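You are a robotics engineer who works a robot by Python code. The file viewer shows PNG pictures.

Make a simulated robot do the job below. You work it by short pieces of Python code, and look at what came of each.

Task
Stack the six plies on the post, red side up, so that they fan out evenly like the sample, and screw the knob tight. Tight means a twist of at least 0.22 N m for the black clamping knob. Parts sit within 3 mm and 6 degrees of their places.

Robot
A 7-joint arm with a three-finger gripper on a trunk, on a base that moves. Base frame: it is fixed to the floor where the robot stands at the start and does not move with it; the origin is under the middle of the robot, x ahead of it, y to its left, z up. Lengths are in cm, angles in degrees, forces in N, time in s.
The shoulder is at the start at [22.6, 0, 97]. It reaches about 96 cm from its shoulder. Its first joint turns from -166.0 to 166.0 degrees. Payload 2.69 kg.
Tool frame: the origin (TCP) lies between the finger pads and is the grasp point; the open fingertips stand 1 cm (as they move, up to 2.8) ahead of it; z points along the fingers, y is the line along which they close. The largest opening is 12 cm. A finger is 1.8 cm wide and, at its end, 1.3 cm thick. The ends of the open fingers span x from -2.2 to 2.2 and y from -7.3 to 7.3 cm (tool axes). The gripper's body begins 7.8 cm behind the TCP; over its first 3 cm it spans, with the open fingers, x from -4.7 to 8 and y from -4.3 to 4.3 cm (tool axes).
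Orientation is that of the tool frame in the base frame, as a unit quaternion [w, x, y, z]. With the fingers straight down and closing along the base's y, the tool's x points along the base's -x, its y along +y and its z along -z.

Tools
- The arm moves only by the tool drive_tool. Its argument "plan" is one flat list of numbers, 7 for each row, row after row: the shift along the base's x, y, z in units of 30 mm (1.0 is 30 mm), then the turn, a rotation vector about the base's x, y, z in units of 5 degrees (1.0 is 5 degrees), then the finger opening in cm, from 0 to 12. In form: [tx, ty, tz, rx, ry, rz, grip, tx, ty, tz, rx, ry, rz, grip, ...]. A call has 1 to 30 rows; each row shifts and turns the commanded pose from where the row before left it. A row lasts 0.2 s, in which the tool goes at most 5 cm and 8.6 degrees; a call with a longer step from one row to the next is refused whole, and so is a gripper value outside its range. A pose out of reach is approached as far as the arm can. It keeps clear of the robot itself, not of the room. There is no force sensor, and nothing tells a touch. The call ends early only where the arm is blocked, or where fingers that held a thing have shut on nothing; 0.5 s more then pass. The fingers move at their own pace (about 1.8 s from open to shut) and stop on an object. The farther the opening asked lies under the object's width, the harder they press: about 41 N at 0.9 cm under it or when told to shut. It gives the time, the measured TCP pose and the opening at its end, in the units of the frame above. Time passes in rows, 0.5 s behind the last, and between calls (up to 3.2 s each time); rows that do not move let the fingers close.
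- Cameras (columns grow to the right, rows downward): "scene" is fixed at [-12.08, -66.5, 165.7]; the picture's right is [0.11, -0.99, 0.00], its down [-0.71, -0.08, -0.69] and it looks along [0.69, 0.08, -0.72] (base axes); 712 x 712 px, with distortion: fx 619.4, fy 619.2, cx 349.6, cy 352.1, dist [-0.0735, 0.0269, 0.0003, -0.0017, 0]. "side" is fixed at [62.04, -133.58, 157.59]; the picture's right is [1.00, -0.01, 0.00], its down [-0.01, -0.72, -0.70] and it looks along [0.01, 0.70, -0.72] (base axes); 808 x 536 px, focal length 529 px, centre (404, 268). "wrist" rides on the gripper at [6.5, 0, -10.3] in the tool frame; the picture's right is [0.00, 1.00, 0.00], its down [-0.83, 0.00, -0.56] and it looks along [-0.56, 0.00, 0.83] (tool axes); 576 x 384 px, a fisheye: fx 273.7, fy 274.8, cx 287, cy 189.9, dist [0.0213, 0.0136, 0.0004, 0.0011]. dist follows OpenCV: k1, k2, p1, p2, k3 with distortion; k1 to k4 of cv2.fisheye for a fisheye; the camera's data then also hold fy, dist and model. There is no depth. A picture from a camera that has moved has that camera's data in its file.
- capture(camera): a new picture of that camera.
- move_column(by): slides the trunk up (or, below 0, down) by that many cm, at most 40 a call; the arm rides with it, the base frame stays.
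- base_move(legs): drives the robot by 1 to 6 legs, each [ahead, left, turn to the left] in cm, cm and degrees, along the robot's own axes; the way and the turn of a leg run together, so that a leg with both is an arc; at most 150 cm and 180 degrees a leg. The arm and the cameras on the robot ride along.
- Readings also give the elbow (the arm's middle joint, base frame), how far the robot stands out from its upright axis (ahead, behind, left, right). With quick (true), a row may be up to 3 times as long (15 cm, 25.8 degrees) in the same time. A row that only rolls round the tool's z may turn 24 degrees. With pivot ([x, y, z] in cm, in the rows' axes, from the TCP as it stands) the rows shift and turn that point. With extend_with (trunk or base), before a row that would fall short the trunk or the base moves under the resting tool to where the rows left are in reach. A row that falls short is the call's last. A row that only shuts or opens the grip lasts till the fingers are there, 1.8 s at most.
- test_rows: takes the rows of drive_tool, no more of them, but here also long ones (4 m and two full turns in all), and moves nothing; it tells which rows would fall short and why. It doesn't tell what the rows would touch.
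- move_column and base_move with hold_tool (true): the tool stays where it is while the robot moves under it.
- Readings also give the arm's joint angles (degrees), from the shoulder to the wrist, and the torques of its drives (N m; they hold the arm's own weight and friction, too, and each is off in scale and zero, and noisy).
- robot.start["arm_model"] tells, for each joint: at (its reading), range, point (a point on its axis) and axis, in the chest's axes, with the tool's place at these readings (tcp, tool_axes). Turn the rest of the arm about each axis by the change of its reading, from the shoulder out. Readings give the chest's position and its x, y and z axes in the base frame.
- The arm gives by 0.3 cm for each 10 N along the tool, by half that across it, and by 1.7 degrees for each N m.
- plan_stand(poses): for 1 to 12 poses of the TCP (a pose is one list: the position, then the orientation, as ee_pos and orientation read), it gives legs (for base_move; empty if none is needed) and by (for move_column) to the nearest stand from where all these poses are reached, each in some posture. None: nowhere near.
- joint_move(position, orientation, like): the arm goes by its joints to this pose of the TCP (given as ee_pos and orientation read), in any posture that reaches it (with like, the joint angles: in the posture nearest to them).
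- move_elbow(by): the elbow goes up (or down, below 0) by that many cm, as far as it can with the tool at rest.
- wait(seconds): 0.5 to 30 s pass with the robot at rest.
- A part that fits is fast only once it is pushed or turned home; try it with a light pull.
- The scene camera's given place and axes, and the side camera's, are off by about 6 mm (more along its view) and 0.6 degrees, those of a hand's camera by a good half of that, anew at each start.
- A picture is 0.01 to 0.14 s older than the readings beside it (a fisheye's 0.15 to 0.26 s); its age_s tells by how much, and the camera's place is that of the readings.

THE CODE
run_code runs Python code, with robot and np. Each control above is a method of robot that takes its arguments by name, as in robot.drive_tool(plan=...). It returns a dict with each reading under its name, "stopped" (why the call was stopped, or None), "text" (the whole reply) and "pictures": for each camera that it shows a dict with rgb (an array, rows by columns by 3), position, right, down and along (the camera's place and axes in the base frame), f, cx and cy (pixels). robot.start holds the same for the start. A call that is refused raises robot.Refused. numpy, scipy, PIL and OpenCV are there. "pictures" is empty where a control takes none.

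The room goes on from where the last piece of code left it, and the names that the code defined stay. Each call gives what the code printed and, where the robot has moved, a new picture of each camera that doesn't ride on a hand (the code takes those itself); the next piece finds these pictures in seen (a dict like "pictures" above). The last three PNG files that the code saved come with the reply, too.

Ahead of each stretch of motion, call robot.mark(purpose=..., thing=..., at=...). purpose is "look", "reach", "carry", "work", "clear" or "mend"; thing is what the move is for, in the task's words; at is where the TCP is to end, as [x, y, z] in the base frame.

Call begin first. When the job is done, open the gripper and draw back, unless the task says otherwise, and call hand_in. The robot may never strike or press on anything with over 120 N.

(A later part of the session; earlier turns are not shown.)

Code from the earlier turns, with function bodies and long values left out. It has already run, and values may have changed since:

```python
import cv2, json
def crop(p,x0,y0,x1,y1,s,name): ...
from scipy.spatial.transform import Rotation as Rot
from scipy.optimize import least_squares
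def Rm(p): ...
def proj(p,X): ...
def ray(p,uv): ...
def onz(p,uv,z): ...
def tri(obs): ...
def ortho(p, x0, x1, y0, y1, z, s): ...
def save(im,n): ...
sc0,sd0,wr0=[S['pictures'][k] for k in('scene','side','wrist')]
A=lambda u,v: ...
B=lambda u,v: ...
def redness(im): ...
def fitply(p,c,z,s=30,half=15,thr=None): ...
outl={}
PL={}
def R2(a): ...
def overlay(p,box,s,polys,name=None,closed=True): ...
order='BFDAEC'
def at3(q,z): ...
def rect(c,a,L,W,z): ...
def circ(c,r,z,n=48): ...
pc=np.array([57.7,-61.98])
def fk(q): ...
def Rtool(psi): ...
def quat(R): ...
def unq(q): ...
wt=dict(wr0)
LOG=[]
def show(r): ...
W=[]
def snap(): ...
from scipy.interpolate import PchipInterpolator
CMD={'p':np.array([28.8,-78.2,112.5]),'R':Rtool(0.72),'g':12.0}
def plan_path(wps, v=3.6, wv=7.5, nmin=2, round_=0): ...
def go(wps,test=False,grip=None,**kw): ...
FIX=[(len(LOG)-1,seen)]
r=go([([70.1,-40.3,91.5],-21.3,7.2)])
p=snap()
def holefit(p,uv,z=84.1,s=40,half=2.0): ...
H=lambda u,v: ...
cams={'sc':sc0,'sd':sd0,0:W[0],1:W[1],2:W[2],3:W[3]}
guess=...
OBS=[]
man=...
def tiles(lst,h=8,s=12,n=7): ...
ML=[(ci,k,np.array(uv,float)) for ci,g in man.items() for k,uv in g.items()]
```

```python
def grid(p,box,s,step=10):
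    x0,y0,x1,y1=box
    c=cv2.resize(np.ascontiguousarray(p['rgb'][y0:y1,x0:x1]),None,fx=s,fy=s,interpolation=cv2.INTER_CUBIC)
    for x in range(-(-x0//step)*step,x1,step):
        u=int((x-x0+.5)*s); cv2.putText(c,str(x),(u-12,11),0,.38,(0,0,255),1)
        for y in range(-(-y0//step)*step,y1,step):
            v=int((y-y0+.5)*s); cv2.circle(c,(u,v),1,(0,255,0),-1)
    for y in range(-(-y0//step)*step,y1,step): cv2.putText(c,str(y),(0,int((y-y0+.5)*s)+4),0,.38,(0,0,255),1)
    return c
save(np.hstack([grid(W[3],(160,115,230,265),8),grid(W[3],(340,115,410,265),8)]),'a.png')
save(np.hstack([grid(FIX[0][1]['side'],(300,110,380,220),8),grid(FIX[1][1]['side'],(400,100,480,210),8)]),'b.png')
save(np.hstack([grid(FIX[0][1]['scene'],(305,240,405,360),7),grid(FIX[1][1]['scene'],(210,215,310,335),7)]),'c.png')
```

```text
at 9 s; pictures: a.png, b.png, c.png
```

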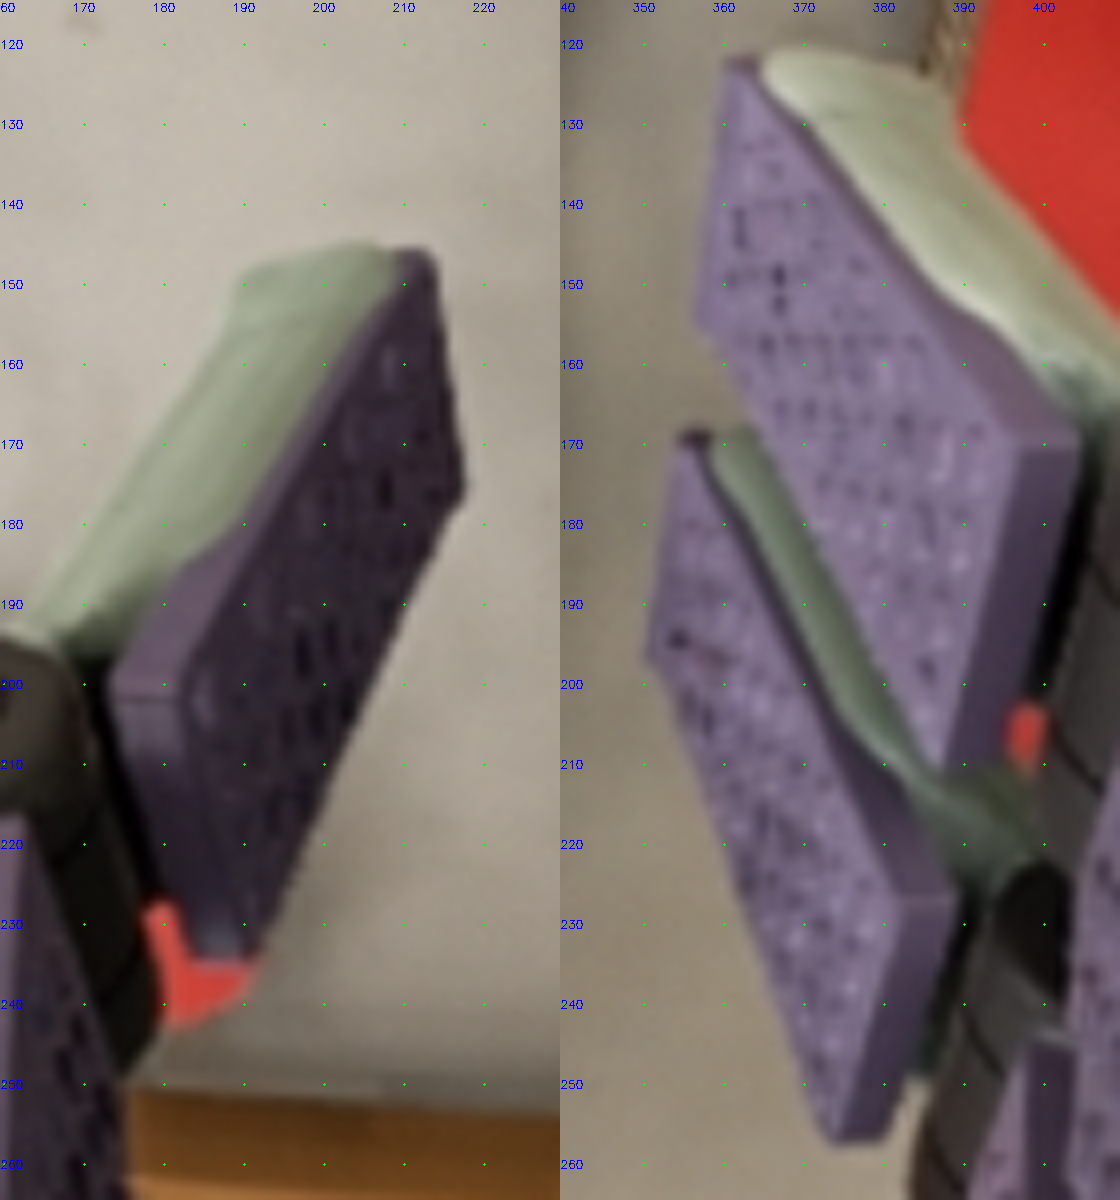

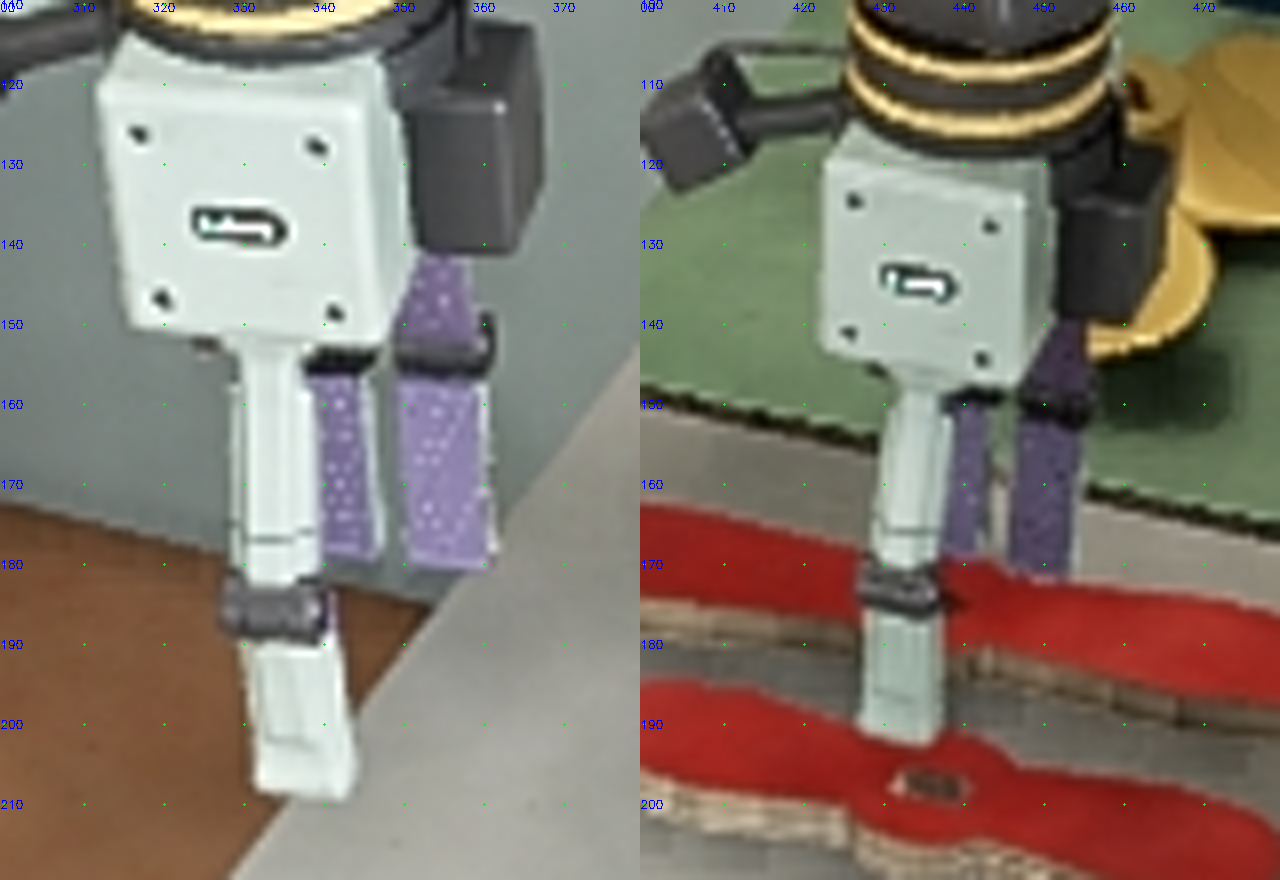

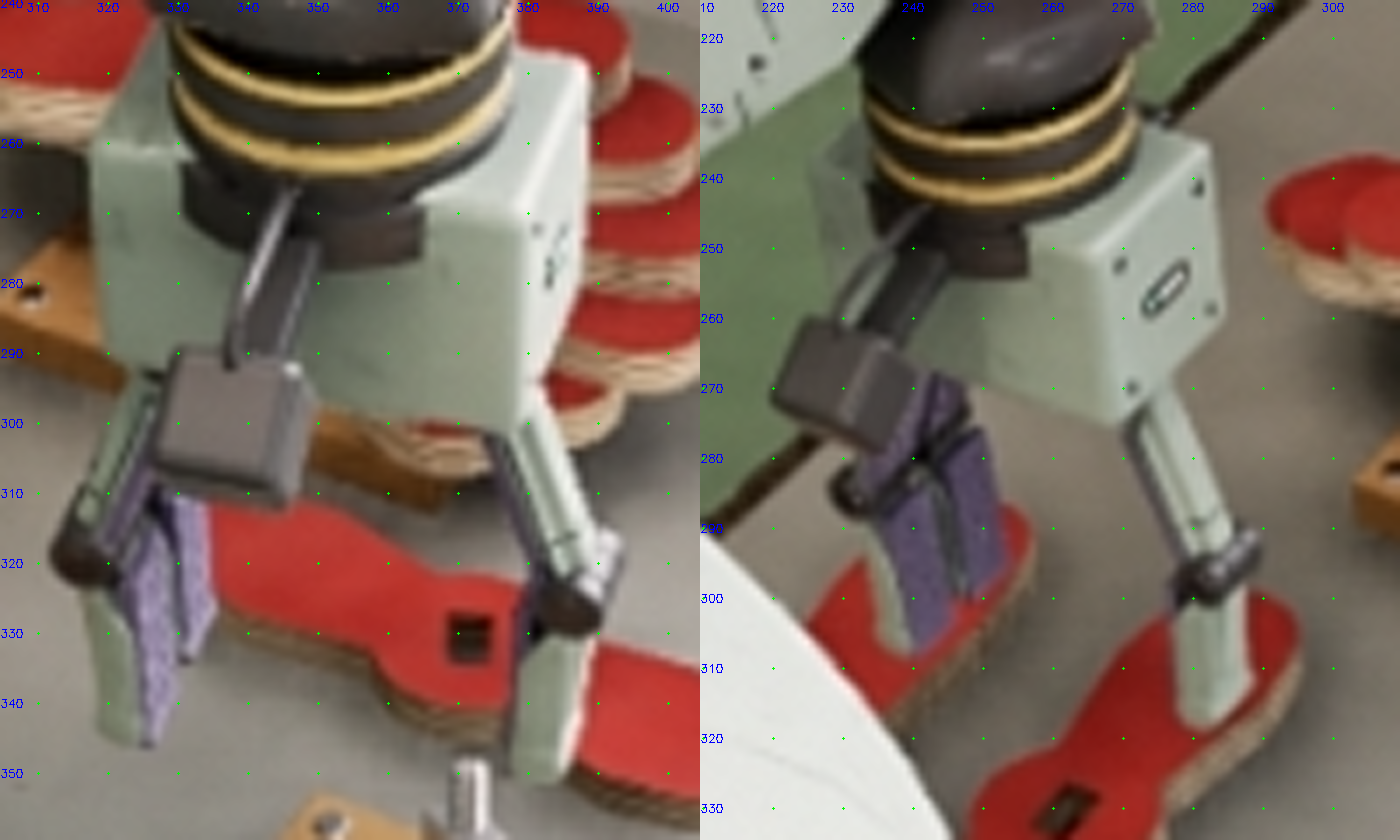

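```python
fixs={(0,'s1'):(-.4,1.5),(0,'s4'):(-.4,-.3),(0,'ss'):(-.8,.4),(1,'K'):(-.9,.5),(1,'ss'):(-.5,0),(2,'s1'):(.3,.6),(2,'s3'):(-.3,.5),(2,'s4'):(.2,.6),(3,'s1'):(-.6,.5),(3,'s4'):(-.8,0),(3,'K'):(-.8,0),(3,'ss'):(.5,.4),('sd','ss'):(0,-.5),('sd','s2'):(-.2,-.5),('sd','s3'):(0,-.7),('sc','s1'):(0,-.2),('sc','s2'):(0,-.2),('sc','s3'):(0,-.3),('sc','s4'):(0,-.2)}
OB=[(ci,k,uv,1.0 if (k in 'EF' and ci in(0,1,2)) else .35) for ci,k,uv in OBS if (ci,k)!=(2,'D')]+[(ci,k,uv+fixs.get((ci,k),(0,0)),.45) for ci,k,uv in ML]
PAD=[(7.16,.9,-1,0,(213.7,145.7)),(7.16,-.9,-1,0,(217.7,177.2)),(7.16,.9,-1,1,(182.5,201.3)),(7.16,-.9,-1,1,(191,234.5)),(7.16,2.2,1,0,(360.2,121.7)),(7.16,.4,1,0,(356.2,155)),(7.16,2.2,1,1,(395.5,170.3)),(7.16,-.4,1,0,(354.2,168.5)),(7.16,-2.2,1,0,(350,197)),(7.16,-.4,1,1,(381,227.2)),(7.16,-2.2,1,1,(373,257.5)),
(12.02,.9,-1,0,(158.7,160.9)),(12.02,-.9,-1,0,(167.1,192.6)),(12.02,.9,-1,1,(109.2,225.4)),(12.02,-.9,-1,1,(124.9,257.9)),(12.02,2.2,1,0,(417.6,136.2)),(12.02,.4,1,0,(409.9,171.2)),(12.02,2.2,1,1,(476.6,196.2)),(12.02,.4,1,1,(457.1,234.9)),(12.02,-.4,1,0,(405.6,184.2)),(12.02,-2.2,1,0,(397.6,212.9)),(12.02,-.4,1,1,(450.1,252.1)),(12.02,-2.2,1,1,(433.9,280.9))]
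GB=[('sd',2,1,0,(316.8,126.2)),('sd',2,-1,0,(339.1,127.8)),('sd',2,1,1,(319.7,146.9)),('sd',2,-1,1,(341.3,148.6)),('sd',3,1,0,(426.2,124.6)),('sd',3,-1,0,(443.4,127.7)),('sd',3,1,1,(425.6,141)),('sd',3,-1,1,(442.2,144.3)),('sc',3,1,0,(269.6,252.4)),('sc',3,-1,0,(280.7,241.4)),('sc',3,1,1,(271.2,269.9)),('sc',3,-1,1,(282.5,258.6)),('sc',2,1,0,(381.2,272.2))]
GT=[('sd',2,-1.3,(355.5,180.2)),('sd',3,-1.3,(449.3,171)),('sc',3,2.2,(240.5,308.2)),('sc',2,2.2,(326.3,346.3))]
RC0=Rm(wt); PC0=np.array([6.5,0,-10.3])
def toolprior(p):
    Rc=Rot.from_matrix(Rm(p).T@RC0); R=Rot.concatenate([Rc,p['R']]).mean()
    return (p['ee']+p['position']-Rc.apply(PC0))/2,R
def setcam(p,pos,R): q=dict(p); q.update(position=pos,right=R[0],down=R[1],along=R[2]); return q
def pert(p,d): return setcam(p,p['position']+d[:3],Rm(p)@Rot.from_rotvec(d[3:],degrees=True).as_matrix().T)
def wcam(p,ct,T,R): return setcam(p,T+R.apply(ct['position']),Rm(ct)@R.as_matrix().T)
def solve(par,fun):
    ks=list(par); sz=[np.size(par[k]) for k in ks]; ix=np.r_[0,np.cumsum(sz)]
    un=lambda x:{k:(x[ix[i]:ix[i+1]] if np.ndim(par[k]) else x[ix[i]]) for i,k in enumerate(ks)}
    s=least_squares(lambda x:fun(un(x)),np.concatenate([np.atleast_1d(np.array(par[k],float)) for k in ks]),loss='soft_l1',f_scale=2)
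    sd=np.sqrt(np.diag(np.linalg.pinv(s.jac.T@s.jac)))
    return un(s.x),un(sd),s
par={'sc':np.zeros(6),'sd':np.zeros(6),'m':np.zeros(6),'zp':84.1,'zs':84.3,'pc':pc.copy(),'pa':67.5,'sz':np.array([6.5,5]),'K':np.array([69.7,-79.3,84.9]),'ss':np.array([85.,-46.5]),'tip':np.array([1.,2.3]),'padl':3.8,'gb':np.array([2,4.3,-13,-9.]),'pw':np.array([0.,1.,0,0])}
for k in order: par[k]=PL[k][0].copy()
for i in range(4): par[i]=np.zeros(6)
def world(x):
    ct=pert(wt,x['m']); C={'sc':pert(sc0,x['sc']),'sd':pert(sd0,x['sd'])}; TP={}
    for i in [k for k in x if isinstance(k,int)]:
        if 'prior' not in W[i]: W[i]['prior']=toolprior(W[i])
        T,R=W[i]['prior']; T=T+x[i][:3]; R=Rot.from_rotvec(x[i][3:],degrees=True)*R; TP[i]=(T,R); C[i]=wcam(W[i],ct,T,R)
    F={k:np.r_[x[k],x['zp']] for k in order}
    for n,sg in {'s1':(1,-1),'s2':(-1,-1),'s3':(-1,1),'s4':(1,1)}.items(): F[n]=np.r_[x['pc']+R2(x['pa'])@(x['sz']*sg),x['zs']]
    F['K']=x['K']; F['ss']=np.r_[x['ss'],x['zs']]
    return ct,C,TP,F
def res(x,verbose=False):
    ct,C,TP,F=world(x); r=[x['sc']/.6,x['sd']/.6,x['m']/.33,[(x['tip'][0]-1)/.1],(x['pw']-[0,1,0,0])/[.1,.03,.1,.1]]
    for i in TP: r.append(x[i]/[.07,.07,.07,.12,.12,.12])
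    for ci,k,uv,sg in OB:
        e=proj(C[ci],F[k])-uv; r.append(e/sg)
        if verbose and np.abs(e).max()>.7: print(ci,k,e)
    for w,px,sy,b,uv in PAD:
        e=proj(ct,[px*x['pw'][1],sy*(w/2+x['pw'][0]+b*x['pw'][2+int(w<10)]),x['tip'][int(w<10)]-b*x['padl']])-uv; r.append(e/1.)
        if verbose and np.abs(e).max()>1: print(w,px,sy,b,e)
    for ci,i,sx,b,uv in GB:
        T,R=TP[i]; g=x['gb']; e=proj(C[ci],T+R.apply([sx*g[0],-g[1],g[2+b]]))-uv; r.append(e/.35)
        if verbose and np.abs(e).max()>.6: print('gb',ci,i,e)
    for ci,i,px,uv in GT:
        T,R=TP[i]; e=proj(C[ci],T+R.apply([px,3.58+x['pw'][0],x['tip'][1]]))-uv; r.append(e/.6)
        if verbose: print('gt',ci,i,e)
    return np.concatenate(r)
X,SD,s=solve(par,res); res(X,True); print(2*s.cost,len(s.fun))
for k in X: print(k,np.round(X[k],2),np.round(SD[k],2))
```

```text
1 F [-0.942 -0.235]
7.16 -0.9 -1 1 [0.573 1.52 ]
12.02 0.9 -1 1 [-1.091 -0.709]
12.02 -0.9 -1 1 [0.407 1.466]
12.02 2.2 1 1 [-1.145 -1.008]
gt sd 2 [ 0.026 -0.042]
gt sd 3 [-0.208  0.181]
gt sc 3 [-0.012  0.374]
gt sc 2 [-0.274 -0.073]
43.17038070491299 237
sc [-0.33 -0.28  0.02  0.48  0.22  0.35] [0.22 0.27 0.23 0.12 0.12 0.12]
sd [ 0.16  0.09 -0.02 -0.02  0.41  0.02] [0.23 0.2  0.26 0.12 0.13 0.12]
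m [ 0.04  0.09  0.38  0.09 -0.02 -0.03] [0.04 0.02 0.12 0.09 0.1  0.09]
zp 83.29 0.13
zs 83.75 0.13
pc [ 57.32 -61.19] [0.07 0.06]
pa 67.34 0.16
sz [6.53 5.01] [0.02 0.02]
K [ 69.53 -78.58  83.8 ] [0.1  0.1  0.15]
ss [ 84.79 -45.78] [0.11 0.08]
tip [0.97 2.49] [0.1 0.1]
padl 4.66 0.04
gb [  1.71   4.24 -12.77  -9.16] [0.02 0.08 0.12 0.12]
pw [0.05 0.99 0.17 0.15] [0.03 0.01 0.03 0.03]
B [ 69.93 -39.04] [0.08 0.07]
F [ 47.33 -95.9 ] [0.11 0.12]
D [ 76.69 -81.25] [0.11 0.1 ]
A [ 70.42 -30.14] [0.08 0.08]
E [ 52.86 -84.37] [0.09 0.1 ]
C [ 72.18 -59.95] [0.08 0.07]
0 [-0.02  0.01 -0.02  0.03  0.06 -0.02] [0.07 0.06 0.07 0.1  0.09 0.09]
1 [-0.01  0.02  0.02  0.04 -0.03  0.02] [0.06 0.06 0.07 0.1  0.09 0.09]
2 [ 0.05 -0.04 -0.06 -0.07  0.   -0.06] [0.05 0.05 0.06 0.09 0.09 0.09]
3 [-0.02  0.02  0.06 -0.01 -0.01  0.01] [0.06 0.06 0.06 0.09 0.09 0.08]
at 9 s; pictures: none, as the robot has not moved
```

```python
CT,CC,TP,FF=world(X); SC,SDc=CC['sc'],CC['sd']; ZP=X['zp']
PL2={}
for k in order:
    o=[fitply(c,X[k],ZP)[0] for c in (SC,SDc)]
    print(k,[(np.round(a[0][0],2),round(a[0][1],2),round(a[0][2],2),round(a[0][3],2)) for a in o])
    PL2[k]=(X[k].copy(),(o[0][0][1]+o[1][0][1])/2); outl[k]=np.stack([o[0][0][4],o[0][0][5]],-1)
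polys=[]
for k in 'BAC':
    c,a=PL2[k]; i=order.index(k)
    polys+=[circ(c,2.6,ZP),circ(c,2.6,ZP-1.4),rect(c,a-12*i,1.98,1.2,ZP)]
overlay(CC[3],(240,30,470,170),6,polys,'a.png')
pc=X['pc'].copy()
polys=[rect(pc,37.4,1.8,1.05,83.5),rect(pc,37.4,1.8,1.05,91.5),circ(pc,.4,93.6),rect(pc,X['pa'],15,12,83.5),rect(pc,X['pa'],15,12,81.9)]
def dens(P,n=12): return np.concatenate([np.linspace(P[i],P[(i+1)%len(P)],n,endpoint=False) for i in range(len(P))])
overlay(CC[2],(200,55,370,200),7,[dens(P) for P in polys],'b.png')
overlay(CC[3],(0,0,170,260),5,[dens(P) for P in polys]+[circ(PL2['C'][0],2.6,ZP),circ(PL2['C'][0],2.6,ZP-1.4),circ(X['K'][:2],1.9,83.9),circ(X['K'][:2],1.9,81.9)],'c.png')
print(TP[3][0],TP[2][0])
```

```text
B [(array([ 69.85, -39.06]), np.float64(-21.45), np.float64(20.32), np.float64(5.16)), (array([ 69.93, -39.08]), np.float64(-21.54), np.float64(20.26), np.float64(5.19))]
F [(array([ 47.3, -95.9]), np.float64(-24.9), np.float64(24.38), np.float64(5.2)), (array([ 47.43, -95.97]), np.float64(-24.84), np.float64(24.3), np.float64(5.18))]
D [(array([ 76.7 , -81.17]), np.float64(65.78), np.float64(27.09), np.float64(5.26)), (array([ 76.72, -81.21]), np.float64(65.74), np.float64(27.1), np.float64(5.18))]
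A [(array([ 70.33, -30.17]), np.float64(-17.84), np.float64(25.72), np.float64(5.22)), (array([ 70.43, -30.21]), np.float64(-17.93), np.float64(25.64), np.float64(5.22))]
E [(array([ 52.86, -84.39]), np.float64(-7.36), np.float64(22.61), np.float64(5.15)), (array([ 52.97, -84.44]), np.float64(-7.23), np.float64(22.48), np.float64(5.08))]
C [(array([ 72.13, -59.97]), np.float64(63.53), np.float64(18.31), np.float64(5.19)), (array([ 72.18, -59.96]), np.float64(63.54), np.float64(18.26), np.float64(5.14))]
[ 70.159 -39.997  91.538] [ 52.035 -58.983 103.03 ]
at 9 s; pictures: a.png, b.png, c.png
```

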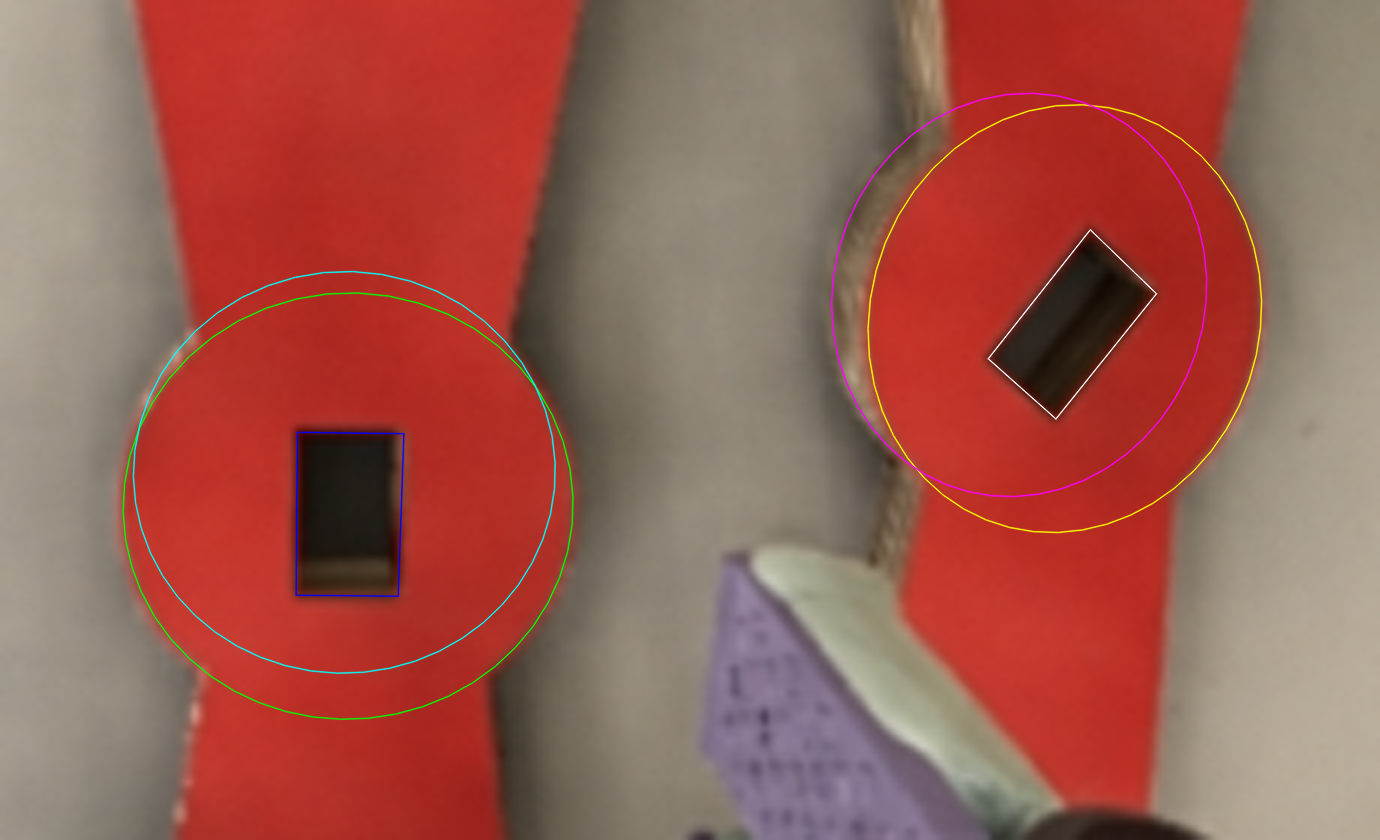

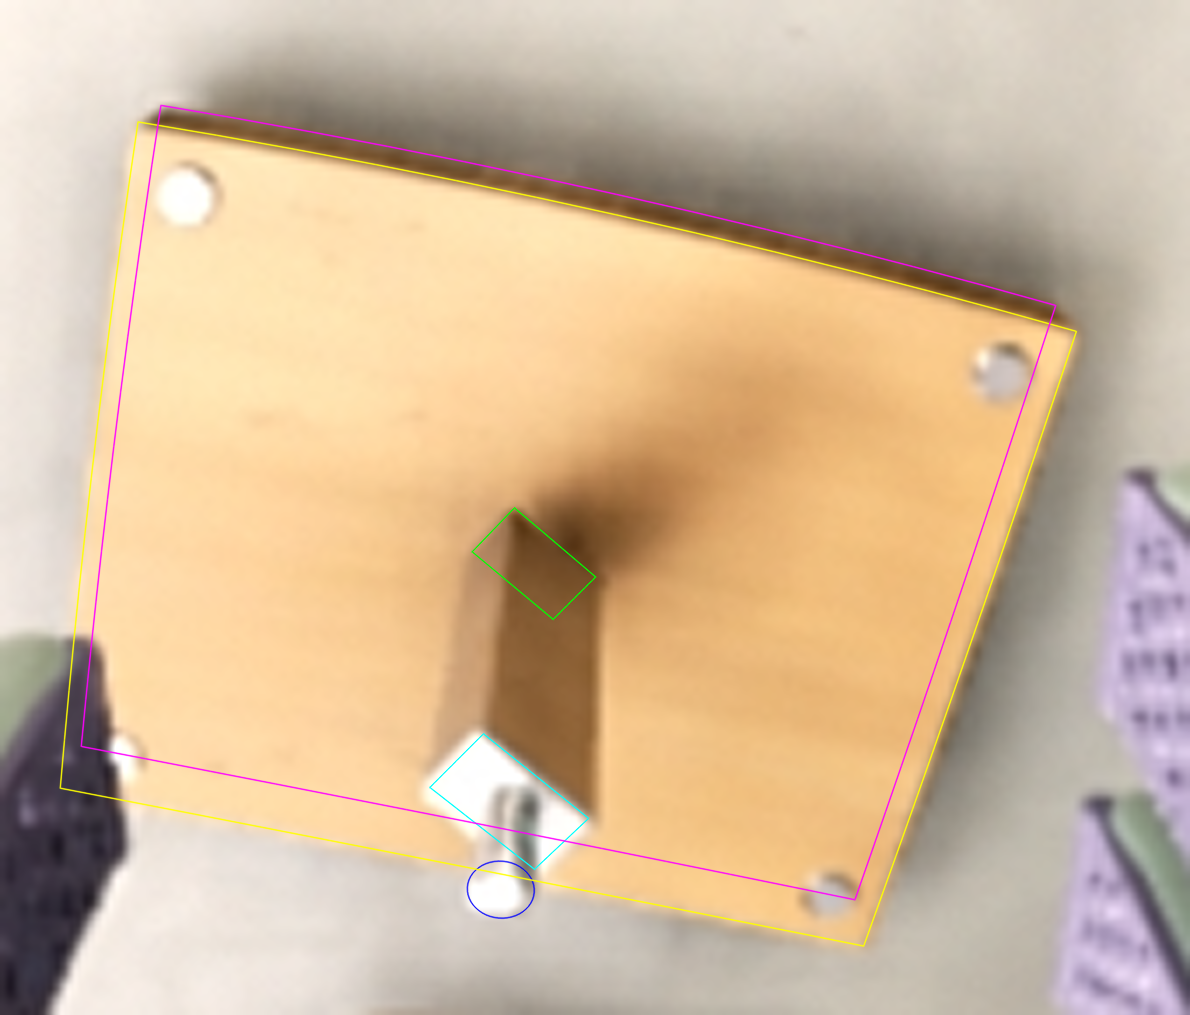

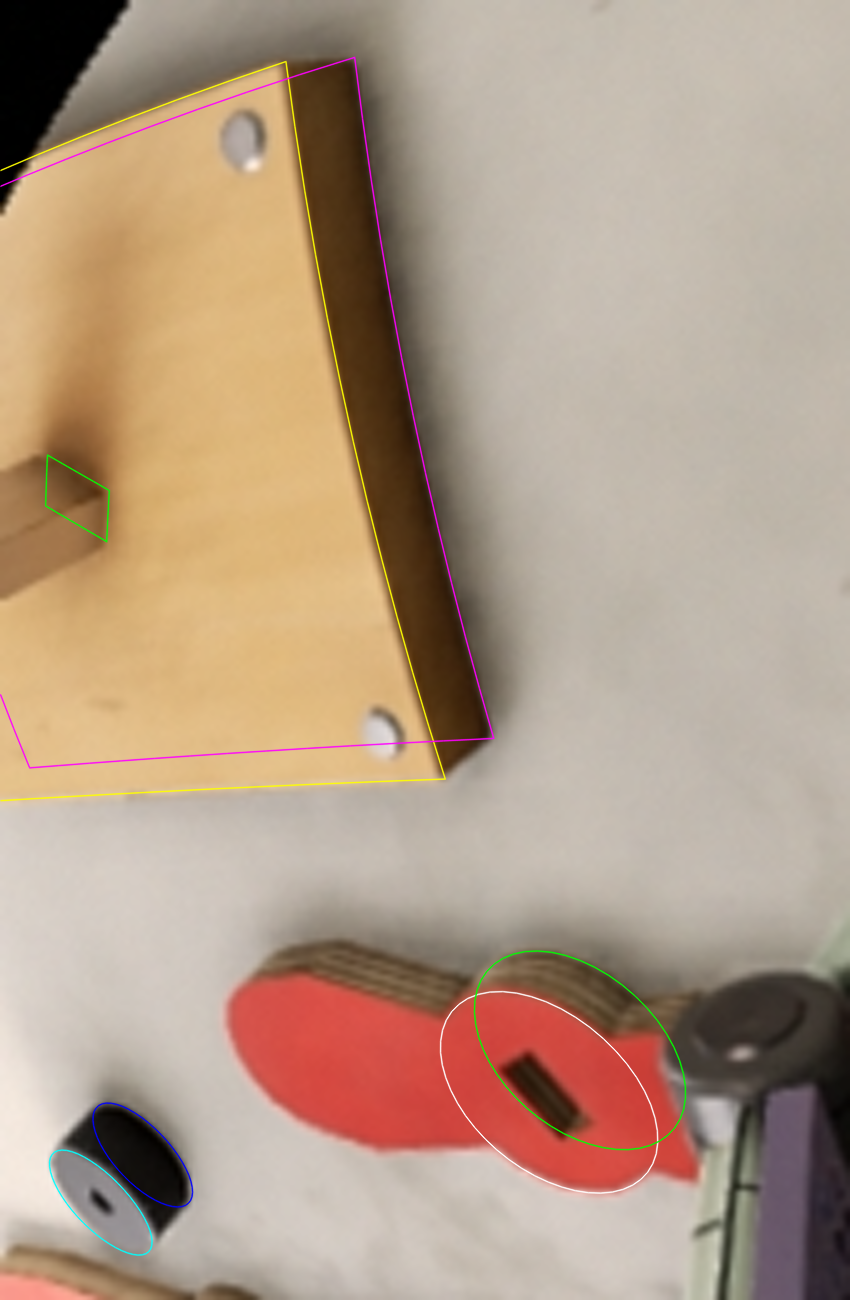

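```python
def eul(R): return (R*Rtool(0).inv()).as_euler('zyx',degrees=True)
def grip(g,n=1):
    r=robot.drive_tool(plan=[0,0,0,0,0,0,g]*n); CMD['g']=g; r['cmd']=dict(CMD); show(r); return r
def look():
    p=snap(); p['cmd']=dict(CMD); p['log']=LOG[-1]; p['prior']=toolprior(p); T,R=p['prior']
    l=LOG[-1]; t,Rk,_=fk(l['joint angles']); Ca=np.array(l['chest axes']).T
    p['fk']=(np.array([14.83,-45.33,96.97])+Rot.from_euler('z',.66,degrees=True).apply(t),Rot.from_euler('z',.66,degrees=True)*Rot.from_matrix(Rk))
    print('  est',T,eul(R),'fk',p['fk'][0],eul(p['fk'][1]))
    return wcam(p,CT,T,R)
CMD['p']=TP[3][0].copy()
robot.mark(purpose='reach',thing='first ply',at=[69.9,-39.05,84.95])
go([([69.92,-39.1,88],-21.5,7.2),([69.9,-39.05,84.95],-21.5,7.2)],v=2.2)
c=look(); print(holefit(c,proj(c,FF['B']),ZP))
overlay(c,(0,0,576,384),2,[circ(PL2['B'][0],2.6,ZP),circ(PL2['A'][0],2.6,ZP)],'a.png')
```

```text
t 10.6 stop None pos [69.83, -39.11, 85.02] psi,ry,rx [-21.32   0.07   0.25] w 7.16 
  q [-62.8, 97.3, 77.7, 110.5, 78.7, 98.9, 152.6] tau [-0.08, 15.92, -10.41, -2.17, 0.09, 0.04, 0.0] 
  elbow [43.74, -15.0, 102.01] base [2.22, -45.43, 0.7] chest [14.8, -45.38, 96.9]
  cmd [ 69.9  -39.05  84.95] [-21.5   0.   -0. ] 5 rows []
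W 4 cam in tool [  6.444  -0.245 -10.224] [0.005 1.    0.003] [-0.556  0.     0.831]
  est [ 69.815 -39.234  84.983] [-21.174   0.082   0.165] fk [ 69.812 -39.242  84.956] [-21.302   0.075   0.035]
(array([287.833, 166.655]), array([ 69.739, -39.073]), np.float64(-21.909137026776264), array([1.209, 2.001]), np.float64(2.419725577731092))
at 11 s; pictures: scene, side, a.png
```

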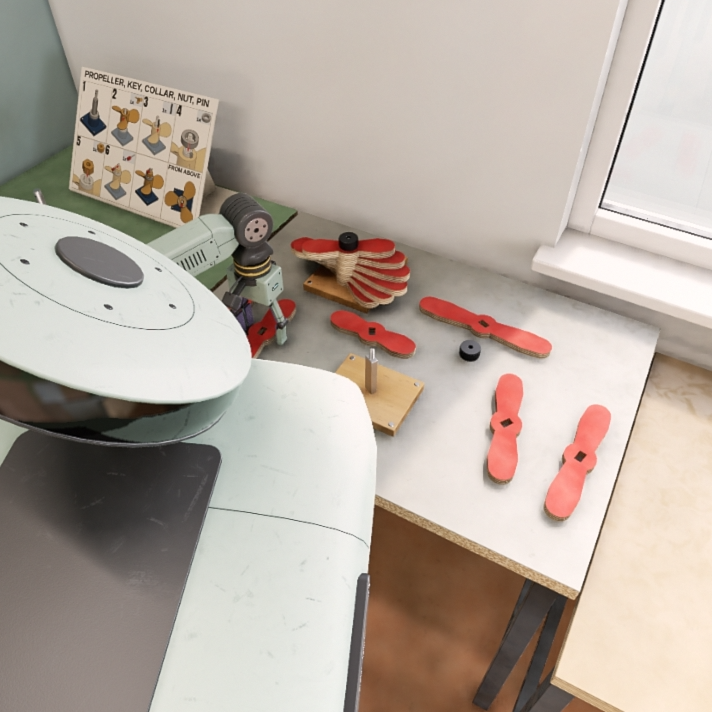

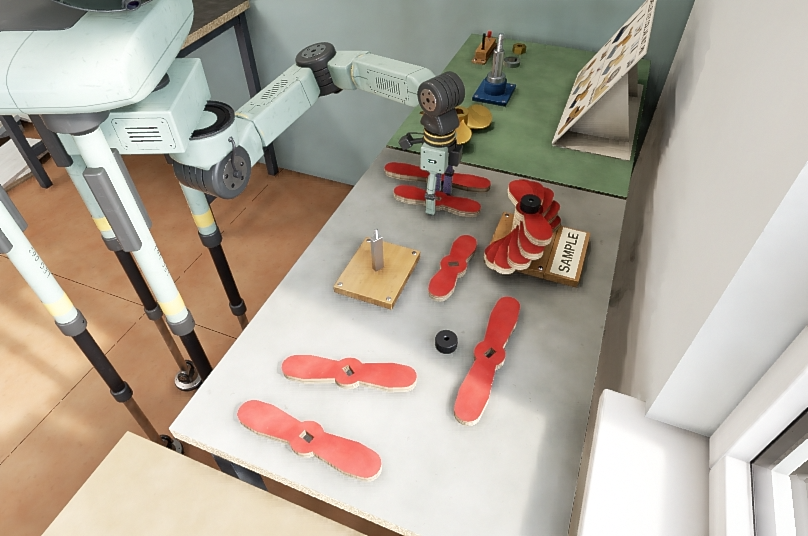

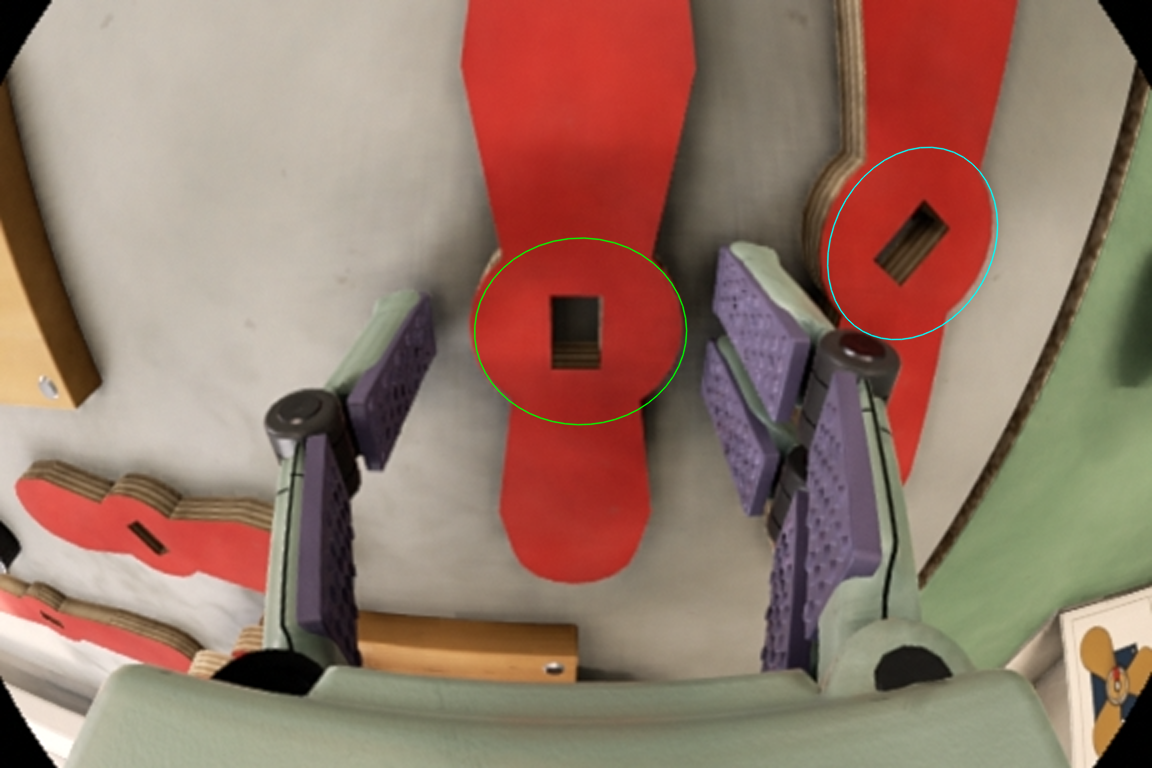

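```python
def tcam(p): return setcam(p,CT['position'],Rm(CT))
def inhand(p,z=1.68):
    c=tcam(p); o=holefit(c,proj(c,[0,0,z]),z); print('  hole in tool',o[1],'ang',round(o[2],2),o[3]); return o
r=grip(4.0); c=look(); inhand(W[-1])
assert 4.7<r['gripper_width']<5.4
CMD['p']=CMD['p']+[-.05,-.2,0]
robot.mark(purpose='carry',thing='first ply',at=[57.3,-61.2,86.6])
go([([69.6,-39.6,90],-20,4),([65.5,-47,97.8],5,4),([57.32,-61.19,97.7],37.35,4)])
c=look(); inhand(W[-1])
PA=37.35
def postpolys(): return [dens(P) for P in [rect(pc,PA,1.9,1.1,83.5),rect(pc,PA,1.9,1.1,91.5),circ(pc,.4,93.6),rect(pc,X['pa'],15,12,83.5)]]
overlay(c,(0,0,576,384),2,postpolys(),'a.png')
save(np.hstack([overlay(c,(250,100,330,210),8,postpolys()),overlay(c,(250,100,330,210),8,[])]),'b.png')
```

```text
t 11.5 stop None pos [69.83, -39.1, 85.02] psi,ry,rx [-21.32   0.09   0.13] w 5.16 
  q [-62.8, 97.3, 77.7, 110.4, 78.7, 98.9, 152.6] tau [0.35, 16.15, -10.63, -2.09, -0.04, 0.06, -0.03] 
  elbow [43.74, -15.0, 102.01] base [2.22, -45.43, 0.7] chest [14.8, -45.38, 96.89]
W 5 cam in tool [  6.44   -0.266 -10.225] [0.005 1.    0.001] [-0.556  0.002  0.832]
  est [ 69.815 -39.226  84.984] [-21.178   0.094   0.098] fk [ 69.854 -39.205  84.967] [-21.205   0.073   0.01 ]
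  hole in tool [-0.     0.048] ang -0.39 [1.234 2.054]
t 14.4 stop None pos [57.39, -61.23, 97.79] psi,ry,rx [37.3  -0.18 -0.18] w 3.95 
  q [-40.1, 113.9, 63.9, 117.0, 56.6, 99.9, 57.9] tau [-0.33, 12.09, -8.93, -4.68, -0.11, 0.01, 0.0] 
  elbow [51.45, -26.42, 112.96] base [2.22, -45.43, 0.7] chest [14.79, -45.37, 96.94]
  cmd [ 57.32 -61.19  97.7 ] [37.35  0.   -0.  ] 12 rows []
W 6 cam in tool [  6.427   0.041 -10.284] [ 0.002  1.    -0.002] [-0.555  0.003  0.832]
  est [ 57.396 -61.176  97.783] [37.361 -0.146 -0.125] fk [ 57.464 -61.297  97.636] [37.233 -0.123 -0.138]
  hole in tool [0.56  0.047] ang -89.13 [1.987 2.919]
at 14 s; pictures: scene, side, a.png, b.png
```

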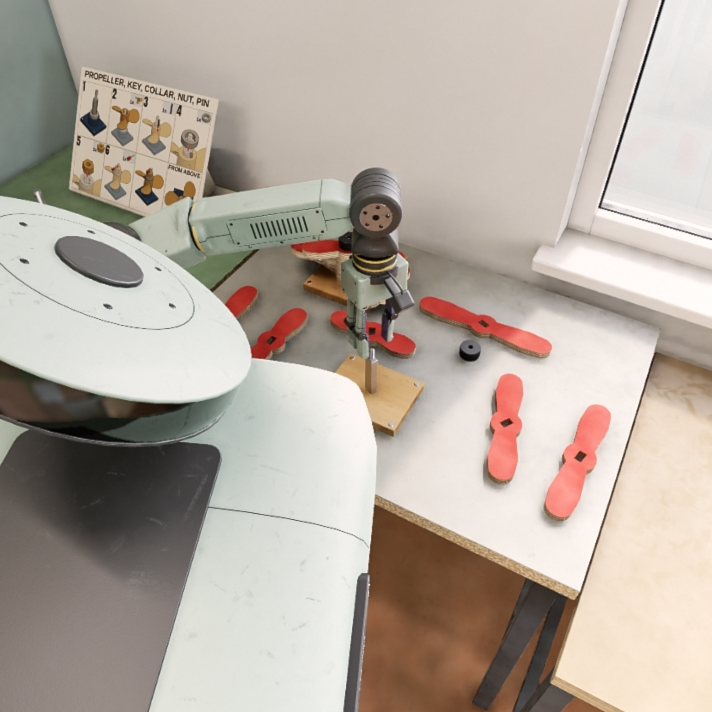

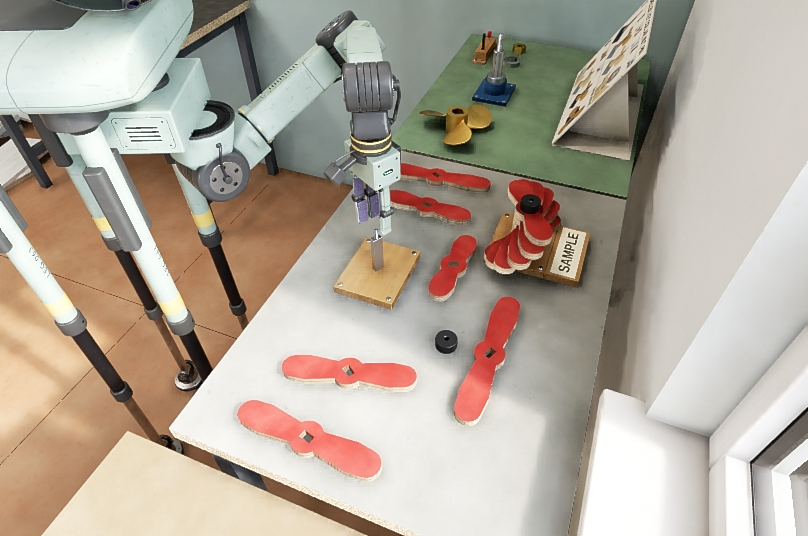

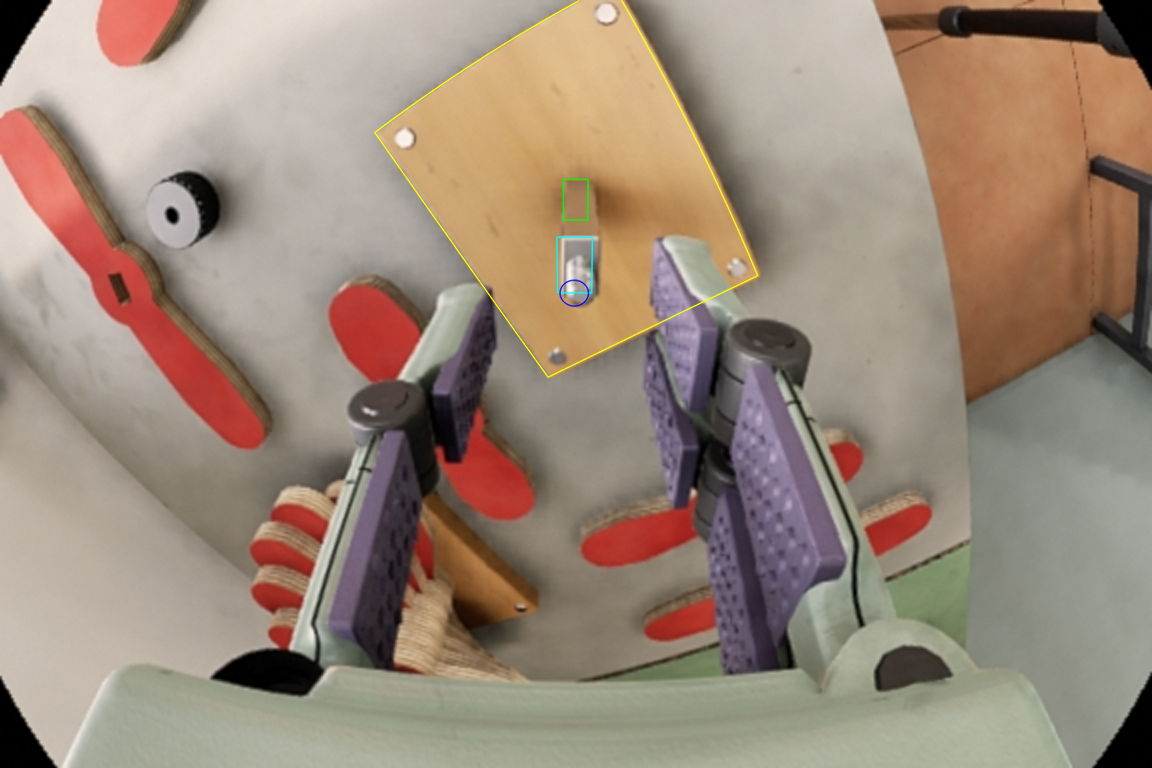

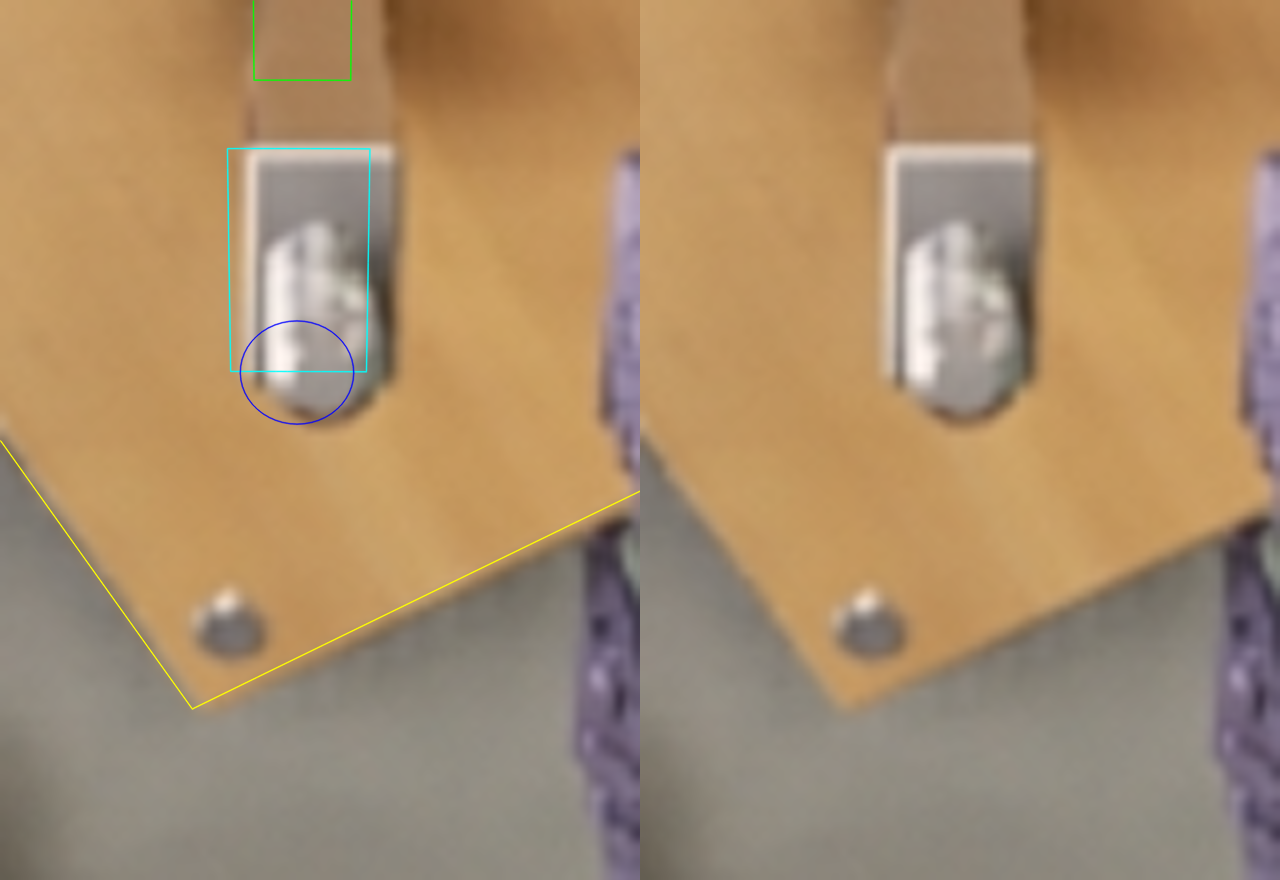

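```python
FIX.append((len(LOG)-1,seen))
print(LOG[-1]['text']); print(LOG[-2]['text'])
def padpolys(w,tip):
    h=w/2
    return [dens(np.array([[a,s*h,tip],[b,s*h,tip],[b,s*h,tip-4.66],[a,s*h,tip-4.66]])) for a,b,s in[(.9,-.9,-1),(2.2,.4,1),(-.4,-2.2,1)]]
overlay(tcam(W[5]),(150,90,430,290),5,padpolys(5.16,2.75)+[circ([0,.05],2.62,1.68),circ([0,.05],2.62,3.08)],'a.png')
overlay(tcam(W[5]),(150,90,430,290),5,[],'b.png')
overlay(tcam(W[6]),(150,90,430,290),5,padpolys(3.95,2.8),'c.png')
```

```text
clock: 14.4
ee_pos: [57.39, -61.23, 97.79]
orientation: [0.001, -0.32, 0.948, -0.002]
gripper_width: 3.95
joint angles: [-40.1, 113.9, 63.9, 117.0, 56.6, 99.9, 57.9]
joint torques: [-0.33, 12.09, -8.93, -4.68, -0.11, 0.01, 0.0]
elbow: [51.45, -26.42, 112.96]
joints allow a turn about the tool's z of: [120.0, -230.0]
trunk travel left (down, up): [-54.7, 6.6]
robot x, y, heading: [2.22, -45.43, 0.7]
stands out: [59.7, 30.6, 30.6, 30.6]
chest position: [14.79, -45.37, 96.94]
chest axes: [[0.9999, 0.0115, 0.0001], [-0.0115, 0.9999, -0.0001], [-0.0001, 0.0001, 1.0]]
clock: 11.5
ee_pos: [69.83, -39.1, 85.02]
orientation: [-0.001, 0.185, 0.983, 0.001]
gripper_width: 5.16
joint angles: [-62.8, 97.3, 77.7, 110.4, 78.7, 98.9, 152.6]
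joint torques: [0.35, 16.15, -10.63, -2.09, -0.04, 0.06, -0.03]
elbow: [43.74, -15.0, 102.01]
joints allow a turn about the tool's z of: [20.0, -330.0]
trunk travel left (down, up): [-54.7, 6.6]
robot x, y, heading: [2.22, -45.43, 0.7]
stands out: [72.8, 30.6, 36.8, 30.6]
chest position: [14.8, -45.38, 96.89]
chest axes: [[0.9999, 0.0115, 0.0], [-0.0115, 0.9999, 0.0], [0.0, 0.0, 1.0]]
at 14 s; pictures: a.png, b.png, c.png
```

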